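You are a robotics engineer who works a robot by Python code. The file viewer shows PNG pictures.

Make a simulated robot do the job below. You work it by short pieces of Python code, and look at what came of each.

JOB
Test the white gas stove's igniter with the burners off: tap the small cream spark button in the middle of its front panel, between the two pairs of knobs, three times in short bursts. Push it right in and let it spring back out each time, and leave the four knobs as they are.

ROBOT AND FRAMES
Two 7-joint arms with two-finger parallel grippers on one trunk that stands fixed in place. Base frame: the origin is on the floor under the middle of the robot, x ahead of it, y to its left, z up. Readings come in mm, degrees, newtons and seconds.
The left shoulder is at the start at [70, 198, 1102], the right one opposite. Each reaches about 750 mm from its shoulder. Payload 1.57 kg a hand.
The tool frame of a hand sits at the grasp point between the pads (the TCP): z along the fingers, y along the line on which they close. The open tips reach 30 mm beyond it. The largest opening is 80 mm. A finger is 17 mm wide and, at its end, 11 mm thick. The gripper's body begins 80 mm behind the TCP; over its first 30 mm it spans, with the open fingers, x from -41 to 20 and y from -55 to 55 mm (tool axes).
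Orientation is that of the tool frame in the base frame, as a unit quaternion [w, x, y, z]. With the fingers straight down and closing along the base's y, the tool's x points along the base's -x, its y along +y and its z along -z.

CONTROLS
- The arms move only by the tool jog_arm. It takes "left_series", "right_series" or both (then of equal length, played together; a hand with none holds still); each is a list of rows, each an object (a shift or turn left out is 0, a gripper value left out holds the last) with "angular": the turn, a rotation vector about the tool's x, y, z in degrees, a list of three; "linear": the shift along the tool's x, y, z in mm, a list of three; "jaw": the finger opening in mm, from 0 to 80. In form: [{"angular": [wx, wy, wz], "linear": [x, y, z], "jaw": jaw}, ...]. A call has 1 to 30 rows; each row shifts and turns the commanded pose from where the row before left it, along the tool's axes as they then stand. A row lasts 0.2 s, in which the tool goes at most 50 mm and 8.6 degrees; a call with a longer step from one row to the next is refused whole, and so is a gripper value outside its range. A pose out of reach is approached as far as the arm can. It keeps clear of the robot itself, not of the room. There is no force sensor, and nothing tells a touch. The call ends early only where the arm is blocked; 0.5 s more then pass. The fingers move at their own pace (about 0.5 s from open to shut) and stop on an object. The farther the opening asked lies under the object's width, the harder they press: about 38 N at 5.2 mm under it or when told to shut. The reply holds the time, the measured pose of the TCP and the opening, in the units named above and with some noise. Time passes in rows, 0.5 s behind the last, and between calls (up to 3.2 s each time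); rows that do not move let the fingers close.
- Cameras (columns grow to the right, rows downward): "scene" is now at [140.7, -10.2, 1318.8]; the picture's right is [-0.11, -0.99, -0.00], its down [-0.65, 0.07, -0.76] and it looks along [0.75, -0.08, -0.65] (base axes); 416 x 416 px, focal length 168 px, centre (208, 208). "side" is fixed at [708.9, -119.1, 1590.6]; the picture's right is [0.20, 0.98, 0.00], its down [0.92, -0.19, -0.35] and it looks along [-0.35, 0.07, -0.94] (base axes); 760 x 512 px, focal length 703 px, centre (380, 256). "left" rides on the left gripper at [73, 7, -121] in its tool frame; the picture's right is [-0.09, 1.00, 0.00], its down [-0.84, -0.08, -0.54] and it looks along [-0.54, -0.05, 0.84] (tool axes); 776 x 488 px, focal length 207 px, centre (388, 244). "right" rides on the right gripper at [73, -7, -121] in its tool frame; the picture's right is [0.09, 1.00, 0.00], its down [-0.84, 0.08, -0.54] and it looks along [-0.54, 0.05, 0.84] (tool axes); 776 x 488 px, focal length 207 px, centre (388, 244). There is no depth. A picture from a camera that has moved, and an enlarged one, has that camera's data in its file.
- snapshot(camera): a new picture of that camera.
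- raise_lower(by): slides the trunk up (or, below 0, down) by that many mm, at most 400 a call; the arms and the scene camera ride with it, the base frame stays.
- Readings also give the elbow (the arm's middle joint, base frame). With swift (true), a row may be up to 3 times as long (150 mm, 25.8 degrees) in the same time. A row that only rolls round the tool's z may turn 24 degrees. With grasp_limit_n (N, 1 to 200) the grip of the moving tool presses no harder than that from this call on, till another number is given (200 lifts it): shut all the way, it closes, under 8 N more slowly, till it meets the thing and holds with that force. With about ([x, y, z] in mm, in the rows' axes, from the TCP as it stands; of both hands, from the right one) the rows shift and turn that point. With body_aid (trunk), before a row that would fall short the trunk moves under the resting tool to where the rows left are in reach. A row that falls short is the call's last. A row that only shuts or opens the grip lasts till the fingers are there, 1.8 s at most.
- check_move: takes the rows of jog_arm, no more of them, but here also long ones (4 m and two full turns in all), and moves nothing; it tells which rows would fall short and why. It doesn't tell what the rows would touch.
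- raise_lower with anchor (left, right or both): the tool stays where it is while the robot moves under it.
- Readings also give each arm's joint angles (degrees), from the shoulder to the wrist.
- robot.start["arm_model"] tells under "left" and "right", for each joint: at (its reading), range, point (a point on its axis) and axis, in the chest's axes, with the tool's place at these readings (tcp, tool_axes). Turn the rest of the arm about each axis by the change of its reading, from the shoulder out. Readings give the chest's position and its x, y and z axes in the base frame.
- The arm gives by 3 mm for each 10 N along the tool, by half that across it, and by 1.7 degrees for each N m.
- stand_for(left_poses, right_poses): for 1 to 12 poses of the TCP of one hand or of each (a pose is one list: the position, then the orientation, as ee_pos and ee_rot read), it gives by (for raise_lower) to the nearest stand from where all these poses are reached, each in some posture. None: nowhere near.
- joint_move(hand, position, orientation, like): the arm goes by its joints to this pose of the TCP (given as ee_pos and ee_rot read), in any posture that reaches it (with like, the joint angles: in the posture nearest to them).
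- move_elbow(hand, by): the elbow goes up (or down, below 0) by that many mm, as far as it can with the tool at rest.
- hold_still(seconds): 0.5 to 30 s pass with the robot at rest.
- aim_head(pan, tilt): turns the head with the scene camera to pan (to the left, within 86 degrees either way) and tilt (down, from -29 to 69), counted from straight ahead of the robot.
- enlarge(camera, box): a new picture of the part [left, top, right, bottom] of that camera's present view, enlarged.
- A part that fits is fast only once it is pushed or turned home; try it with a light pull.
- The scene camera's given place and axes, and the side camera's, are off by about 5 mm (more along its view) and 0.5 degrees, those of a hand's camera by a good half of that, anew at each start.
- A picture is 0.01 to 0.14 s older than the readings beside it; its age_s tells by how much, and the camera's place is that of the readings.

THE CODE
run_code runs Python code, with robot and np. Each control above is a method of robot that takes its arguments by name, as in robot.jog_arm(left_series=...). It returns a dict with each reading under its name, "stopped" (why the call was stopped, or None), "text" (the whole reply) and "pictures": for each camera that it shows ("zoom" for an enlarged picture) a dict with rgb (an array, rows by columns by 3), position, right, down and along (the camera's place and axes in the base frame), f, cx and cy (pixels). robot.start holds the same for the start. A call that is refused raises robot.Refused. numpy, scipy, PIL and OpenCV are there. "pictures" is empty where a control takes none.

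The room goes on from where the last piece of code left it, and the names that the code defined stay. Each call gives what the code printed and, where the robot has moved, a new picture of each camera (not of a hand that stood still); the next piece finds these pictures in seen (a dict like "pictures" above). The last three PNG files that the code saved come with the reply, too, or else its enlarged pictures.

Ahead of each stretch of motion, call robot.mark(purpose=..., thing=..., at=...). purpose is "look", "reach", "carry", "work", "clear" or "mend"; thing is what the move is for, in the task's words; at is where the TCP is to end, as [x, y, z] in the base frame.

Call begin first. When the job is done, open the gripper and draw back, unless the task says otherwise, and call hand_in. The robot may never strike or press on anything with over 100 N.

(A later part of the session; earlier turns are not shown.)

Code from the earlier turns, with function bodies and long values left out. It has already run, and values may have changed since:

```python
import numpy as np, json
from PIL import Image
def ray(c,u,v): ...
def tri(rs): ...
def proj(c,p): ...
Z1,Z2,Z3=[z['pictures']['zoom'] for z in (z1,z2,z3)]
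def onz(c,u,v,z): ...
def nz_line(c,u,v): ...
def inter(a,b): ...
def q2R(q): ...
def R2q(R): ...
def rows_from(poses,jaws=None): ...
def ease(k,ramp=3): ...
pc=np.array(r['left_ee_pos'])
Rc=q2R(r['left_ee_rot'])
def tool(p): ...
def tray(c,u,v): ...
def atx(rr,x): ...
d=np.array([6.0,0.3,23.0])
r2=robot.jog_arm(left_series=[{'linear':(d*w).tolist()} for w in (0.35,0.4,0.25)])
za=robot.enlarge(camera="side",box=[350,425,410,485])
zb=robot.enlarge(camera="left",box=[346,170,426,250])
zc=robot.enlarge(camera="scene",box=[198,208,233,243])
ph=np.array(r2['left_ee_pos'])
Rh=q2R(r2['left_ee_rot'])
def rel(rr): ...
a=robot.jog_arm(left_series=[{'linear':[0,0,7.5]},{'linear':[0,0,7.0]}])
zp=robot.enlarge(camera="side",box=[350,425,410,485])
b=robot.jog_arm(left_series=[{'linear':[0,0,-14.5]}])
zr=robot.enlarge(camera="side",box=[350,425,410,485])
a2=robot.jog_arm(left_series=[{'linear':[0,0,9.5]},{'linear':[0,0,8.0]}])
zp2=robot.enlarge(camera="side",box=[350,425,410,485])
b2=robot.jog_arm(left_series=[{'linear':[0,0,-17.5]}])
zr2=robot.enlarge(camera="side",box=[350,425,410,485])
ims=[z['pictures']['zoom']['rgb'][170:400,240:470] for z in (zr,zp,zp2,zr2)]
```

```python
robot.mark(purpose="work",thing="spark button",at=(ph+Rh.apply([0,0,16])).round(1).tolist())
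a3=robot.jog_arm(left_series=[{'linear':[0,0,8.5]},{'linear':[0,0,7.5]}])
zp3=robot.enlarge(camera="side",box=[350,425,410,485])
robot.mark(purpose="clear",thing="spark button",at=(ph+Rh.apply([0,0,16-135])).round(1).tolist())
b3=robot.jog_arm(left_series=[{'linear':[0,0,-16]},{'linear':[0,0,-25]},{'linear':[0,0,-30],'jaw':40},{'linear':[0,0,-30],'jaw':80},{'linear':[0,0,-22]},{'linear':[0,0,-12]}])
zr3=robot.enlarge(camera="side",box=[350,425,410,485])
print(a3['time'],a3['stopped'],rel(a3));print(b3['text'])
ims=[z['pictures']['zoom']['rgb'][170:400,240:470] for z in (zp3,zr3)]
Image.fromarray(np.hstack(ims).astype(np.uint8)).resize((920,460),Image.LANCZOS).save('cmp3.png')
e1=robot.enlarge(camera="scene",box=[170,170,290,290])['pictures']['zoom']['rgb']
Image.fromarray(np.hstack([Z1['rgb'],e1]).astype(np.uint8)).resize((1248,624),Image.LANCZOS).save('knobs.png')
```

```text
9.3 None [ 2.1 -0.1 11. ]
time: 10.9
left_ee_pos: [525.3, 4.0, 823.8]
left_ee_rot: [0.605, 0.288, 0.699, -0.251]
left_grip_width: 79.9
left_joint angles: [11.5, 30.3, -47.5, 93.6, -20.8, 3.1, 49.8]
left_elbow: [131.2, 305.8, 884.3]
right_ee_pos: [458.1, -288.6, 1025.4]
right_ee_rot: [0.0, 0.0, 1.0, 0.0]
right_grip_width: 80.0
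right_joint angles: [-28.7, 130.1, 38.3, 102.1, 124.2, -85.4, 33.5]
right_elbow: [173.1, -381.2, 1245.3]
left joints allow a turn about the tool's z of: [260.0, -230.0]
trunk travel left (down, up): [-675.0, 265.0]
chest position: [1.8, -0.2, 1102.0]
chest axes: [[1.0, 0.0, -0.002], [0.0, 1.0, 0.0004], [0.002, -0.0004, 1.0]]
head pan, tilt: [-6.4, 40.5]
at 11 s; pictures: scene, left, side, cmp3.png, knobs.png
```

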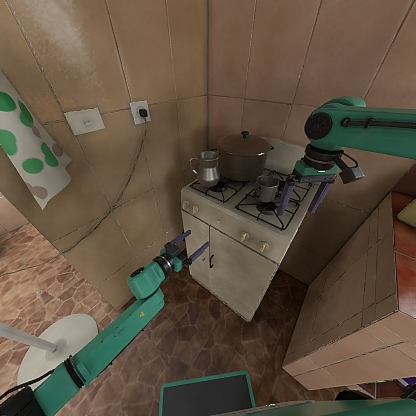

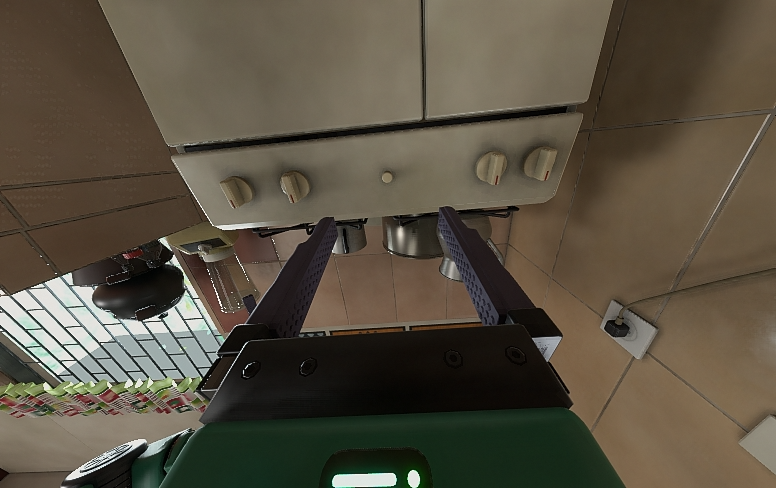

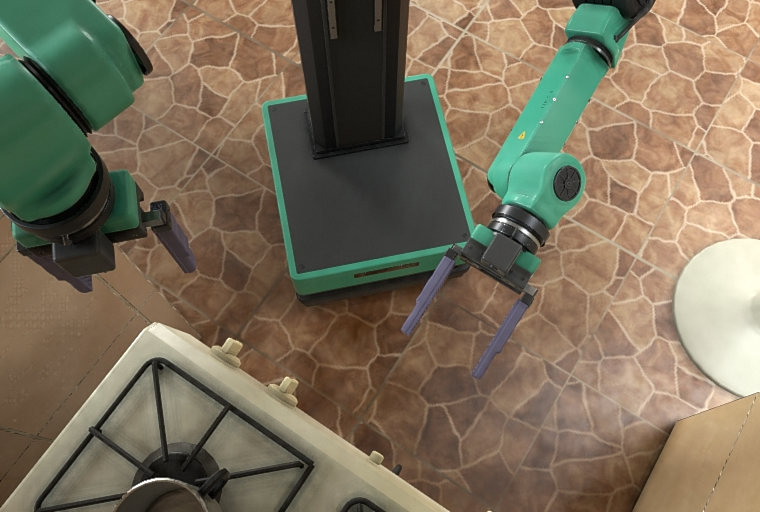

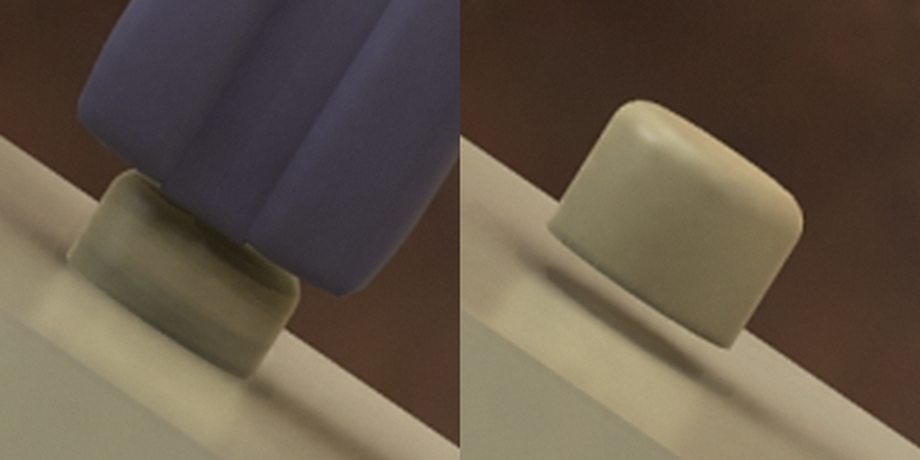

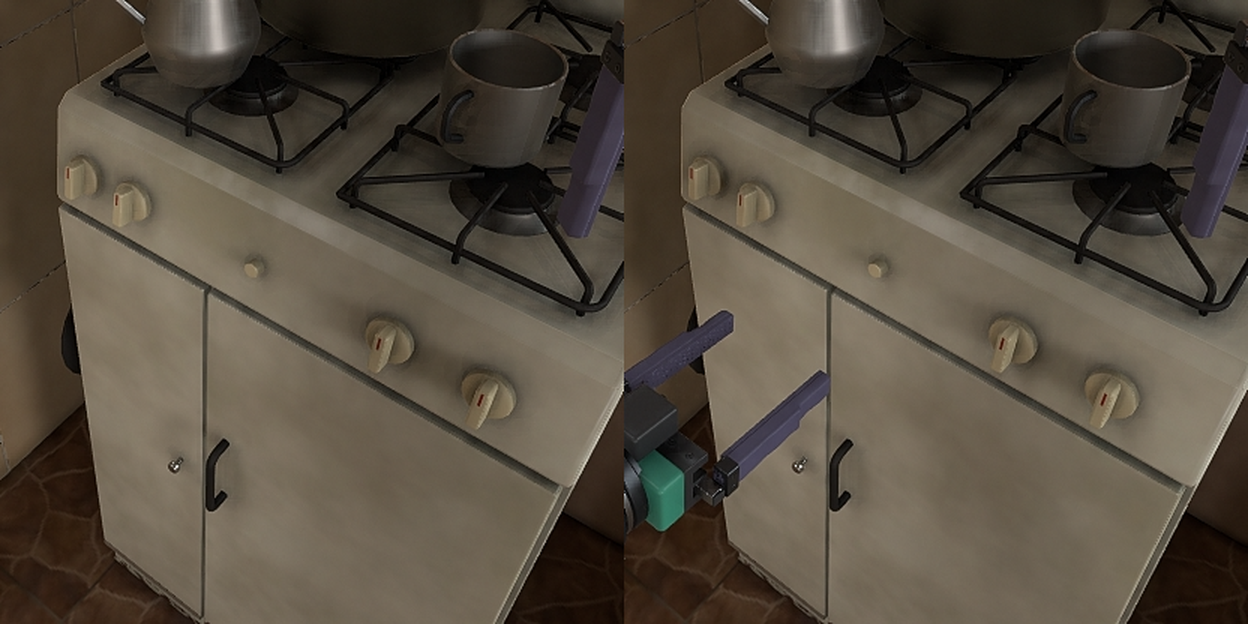

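Request:
hand_in()

```text
Handed in.
```

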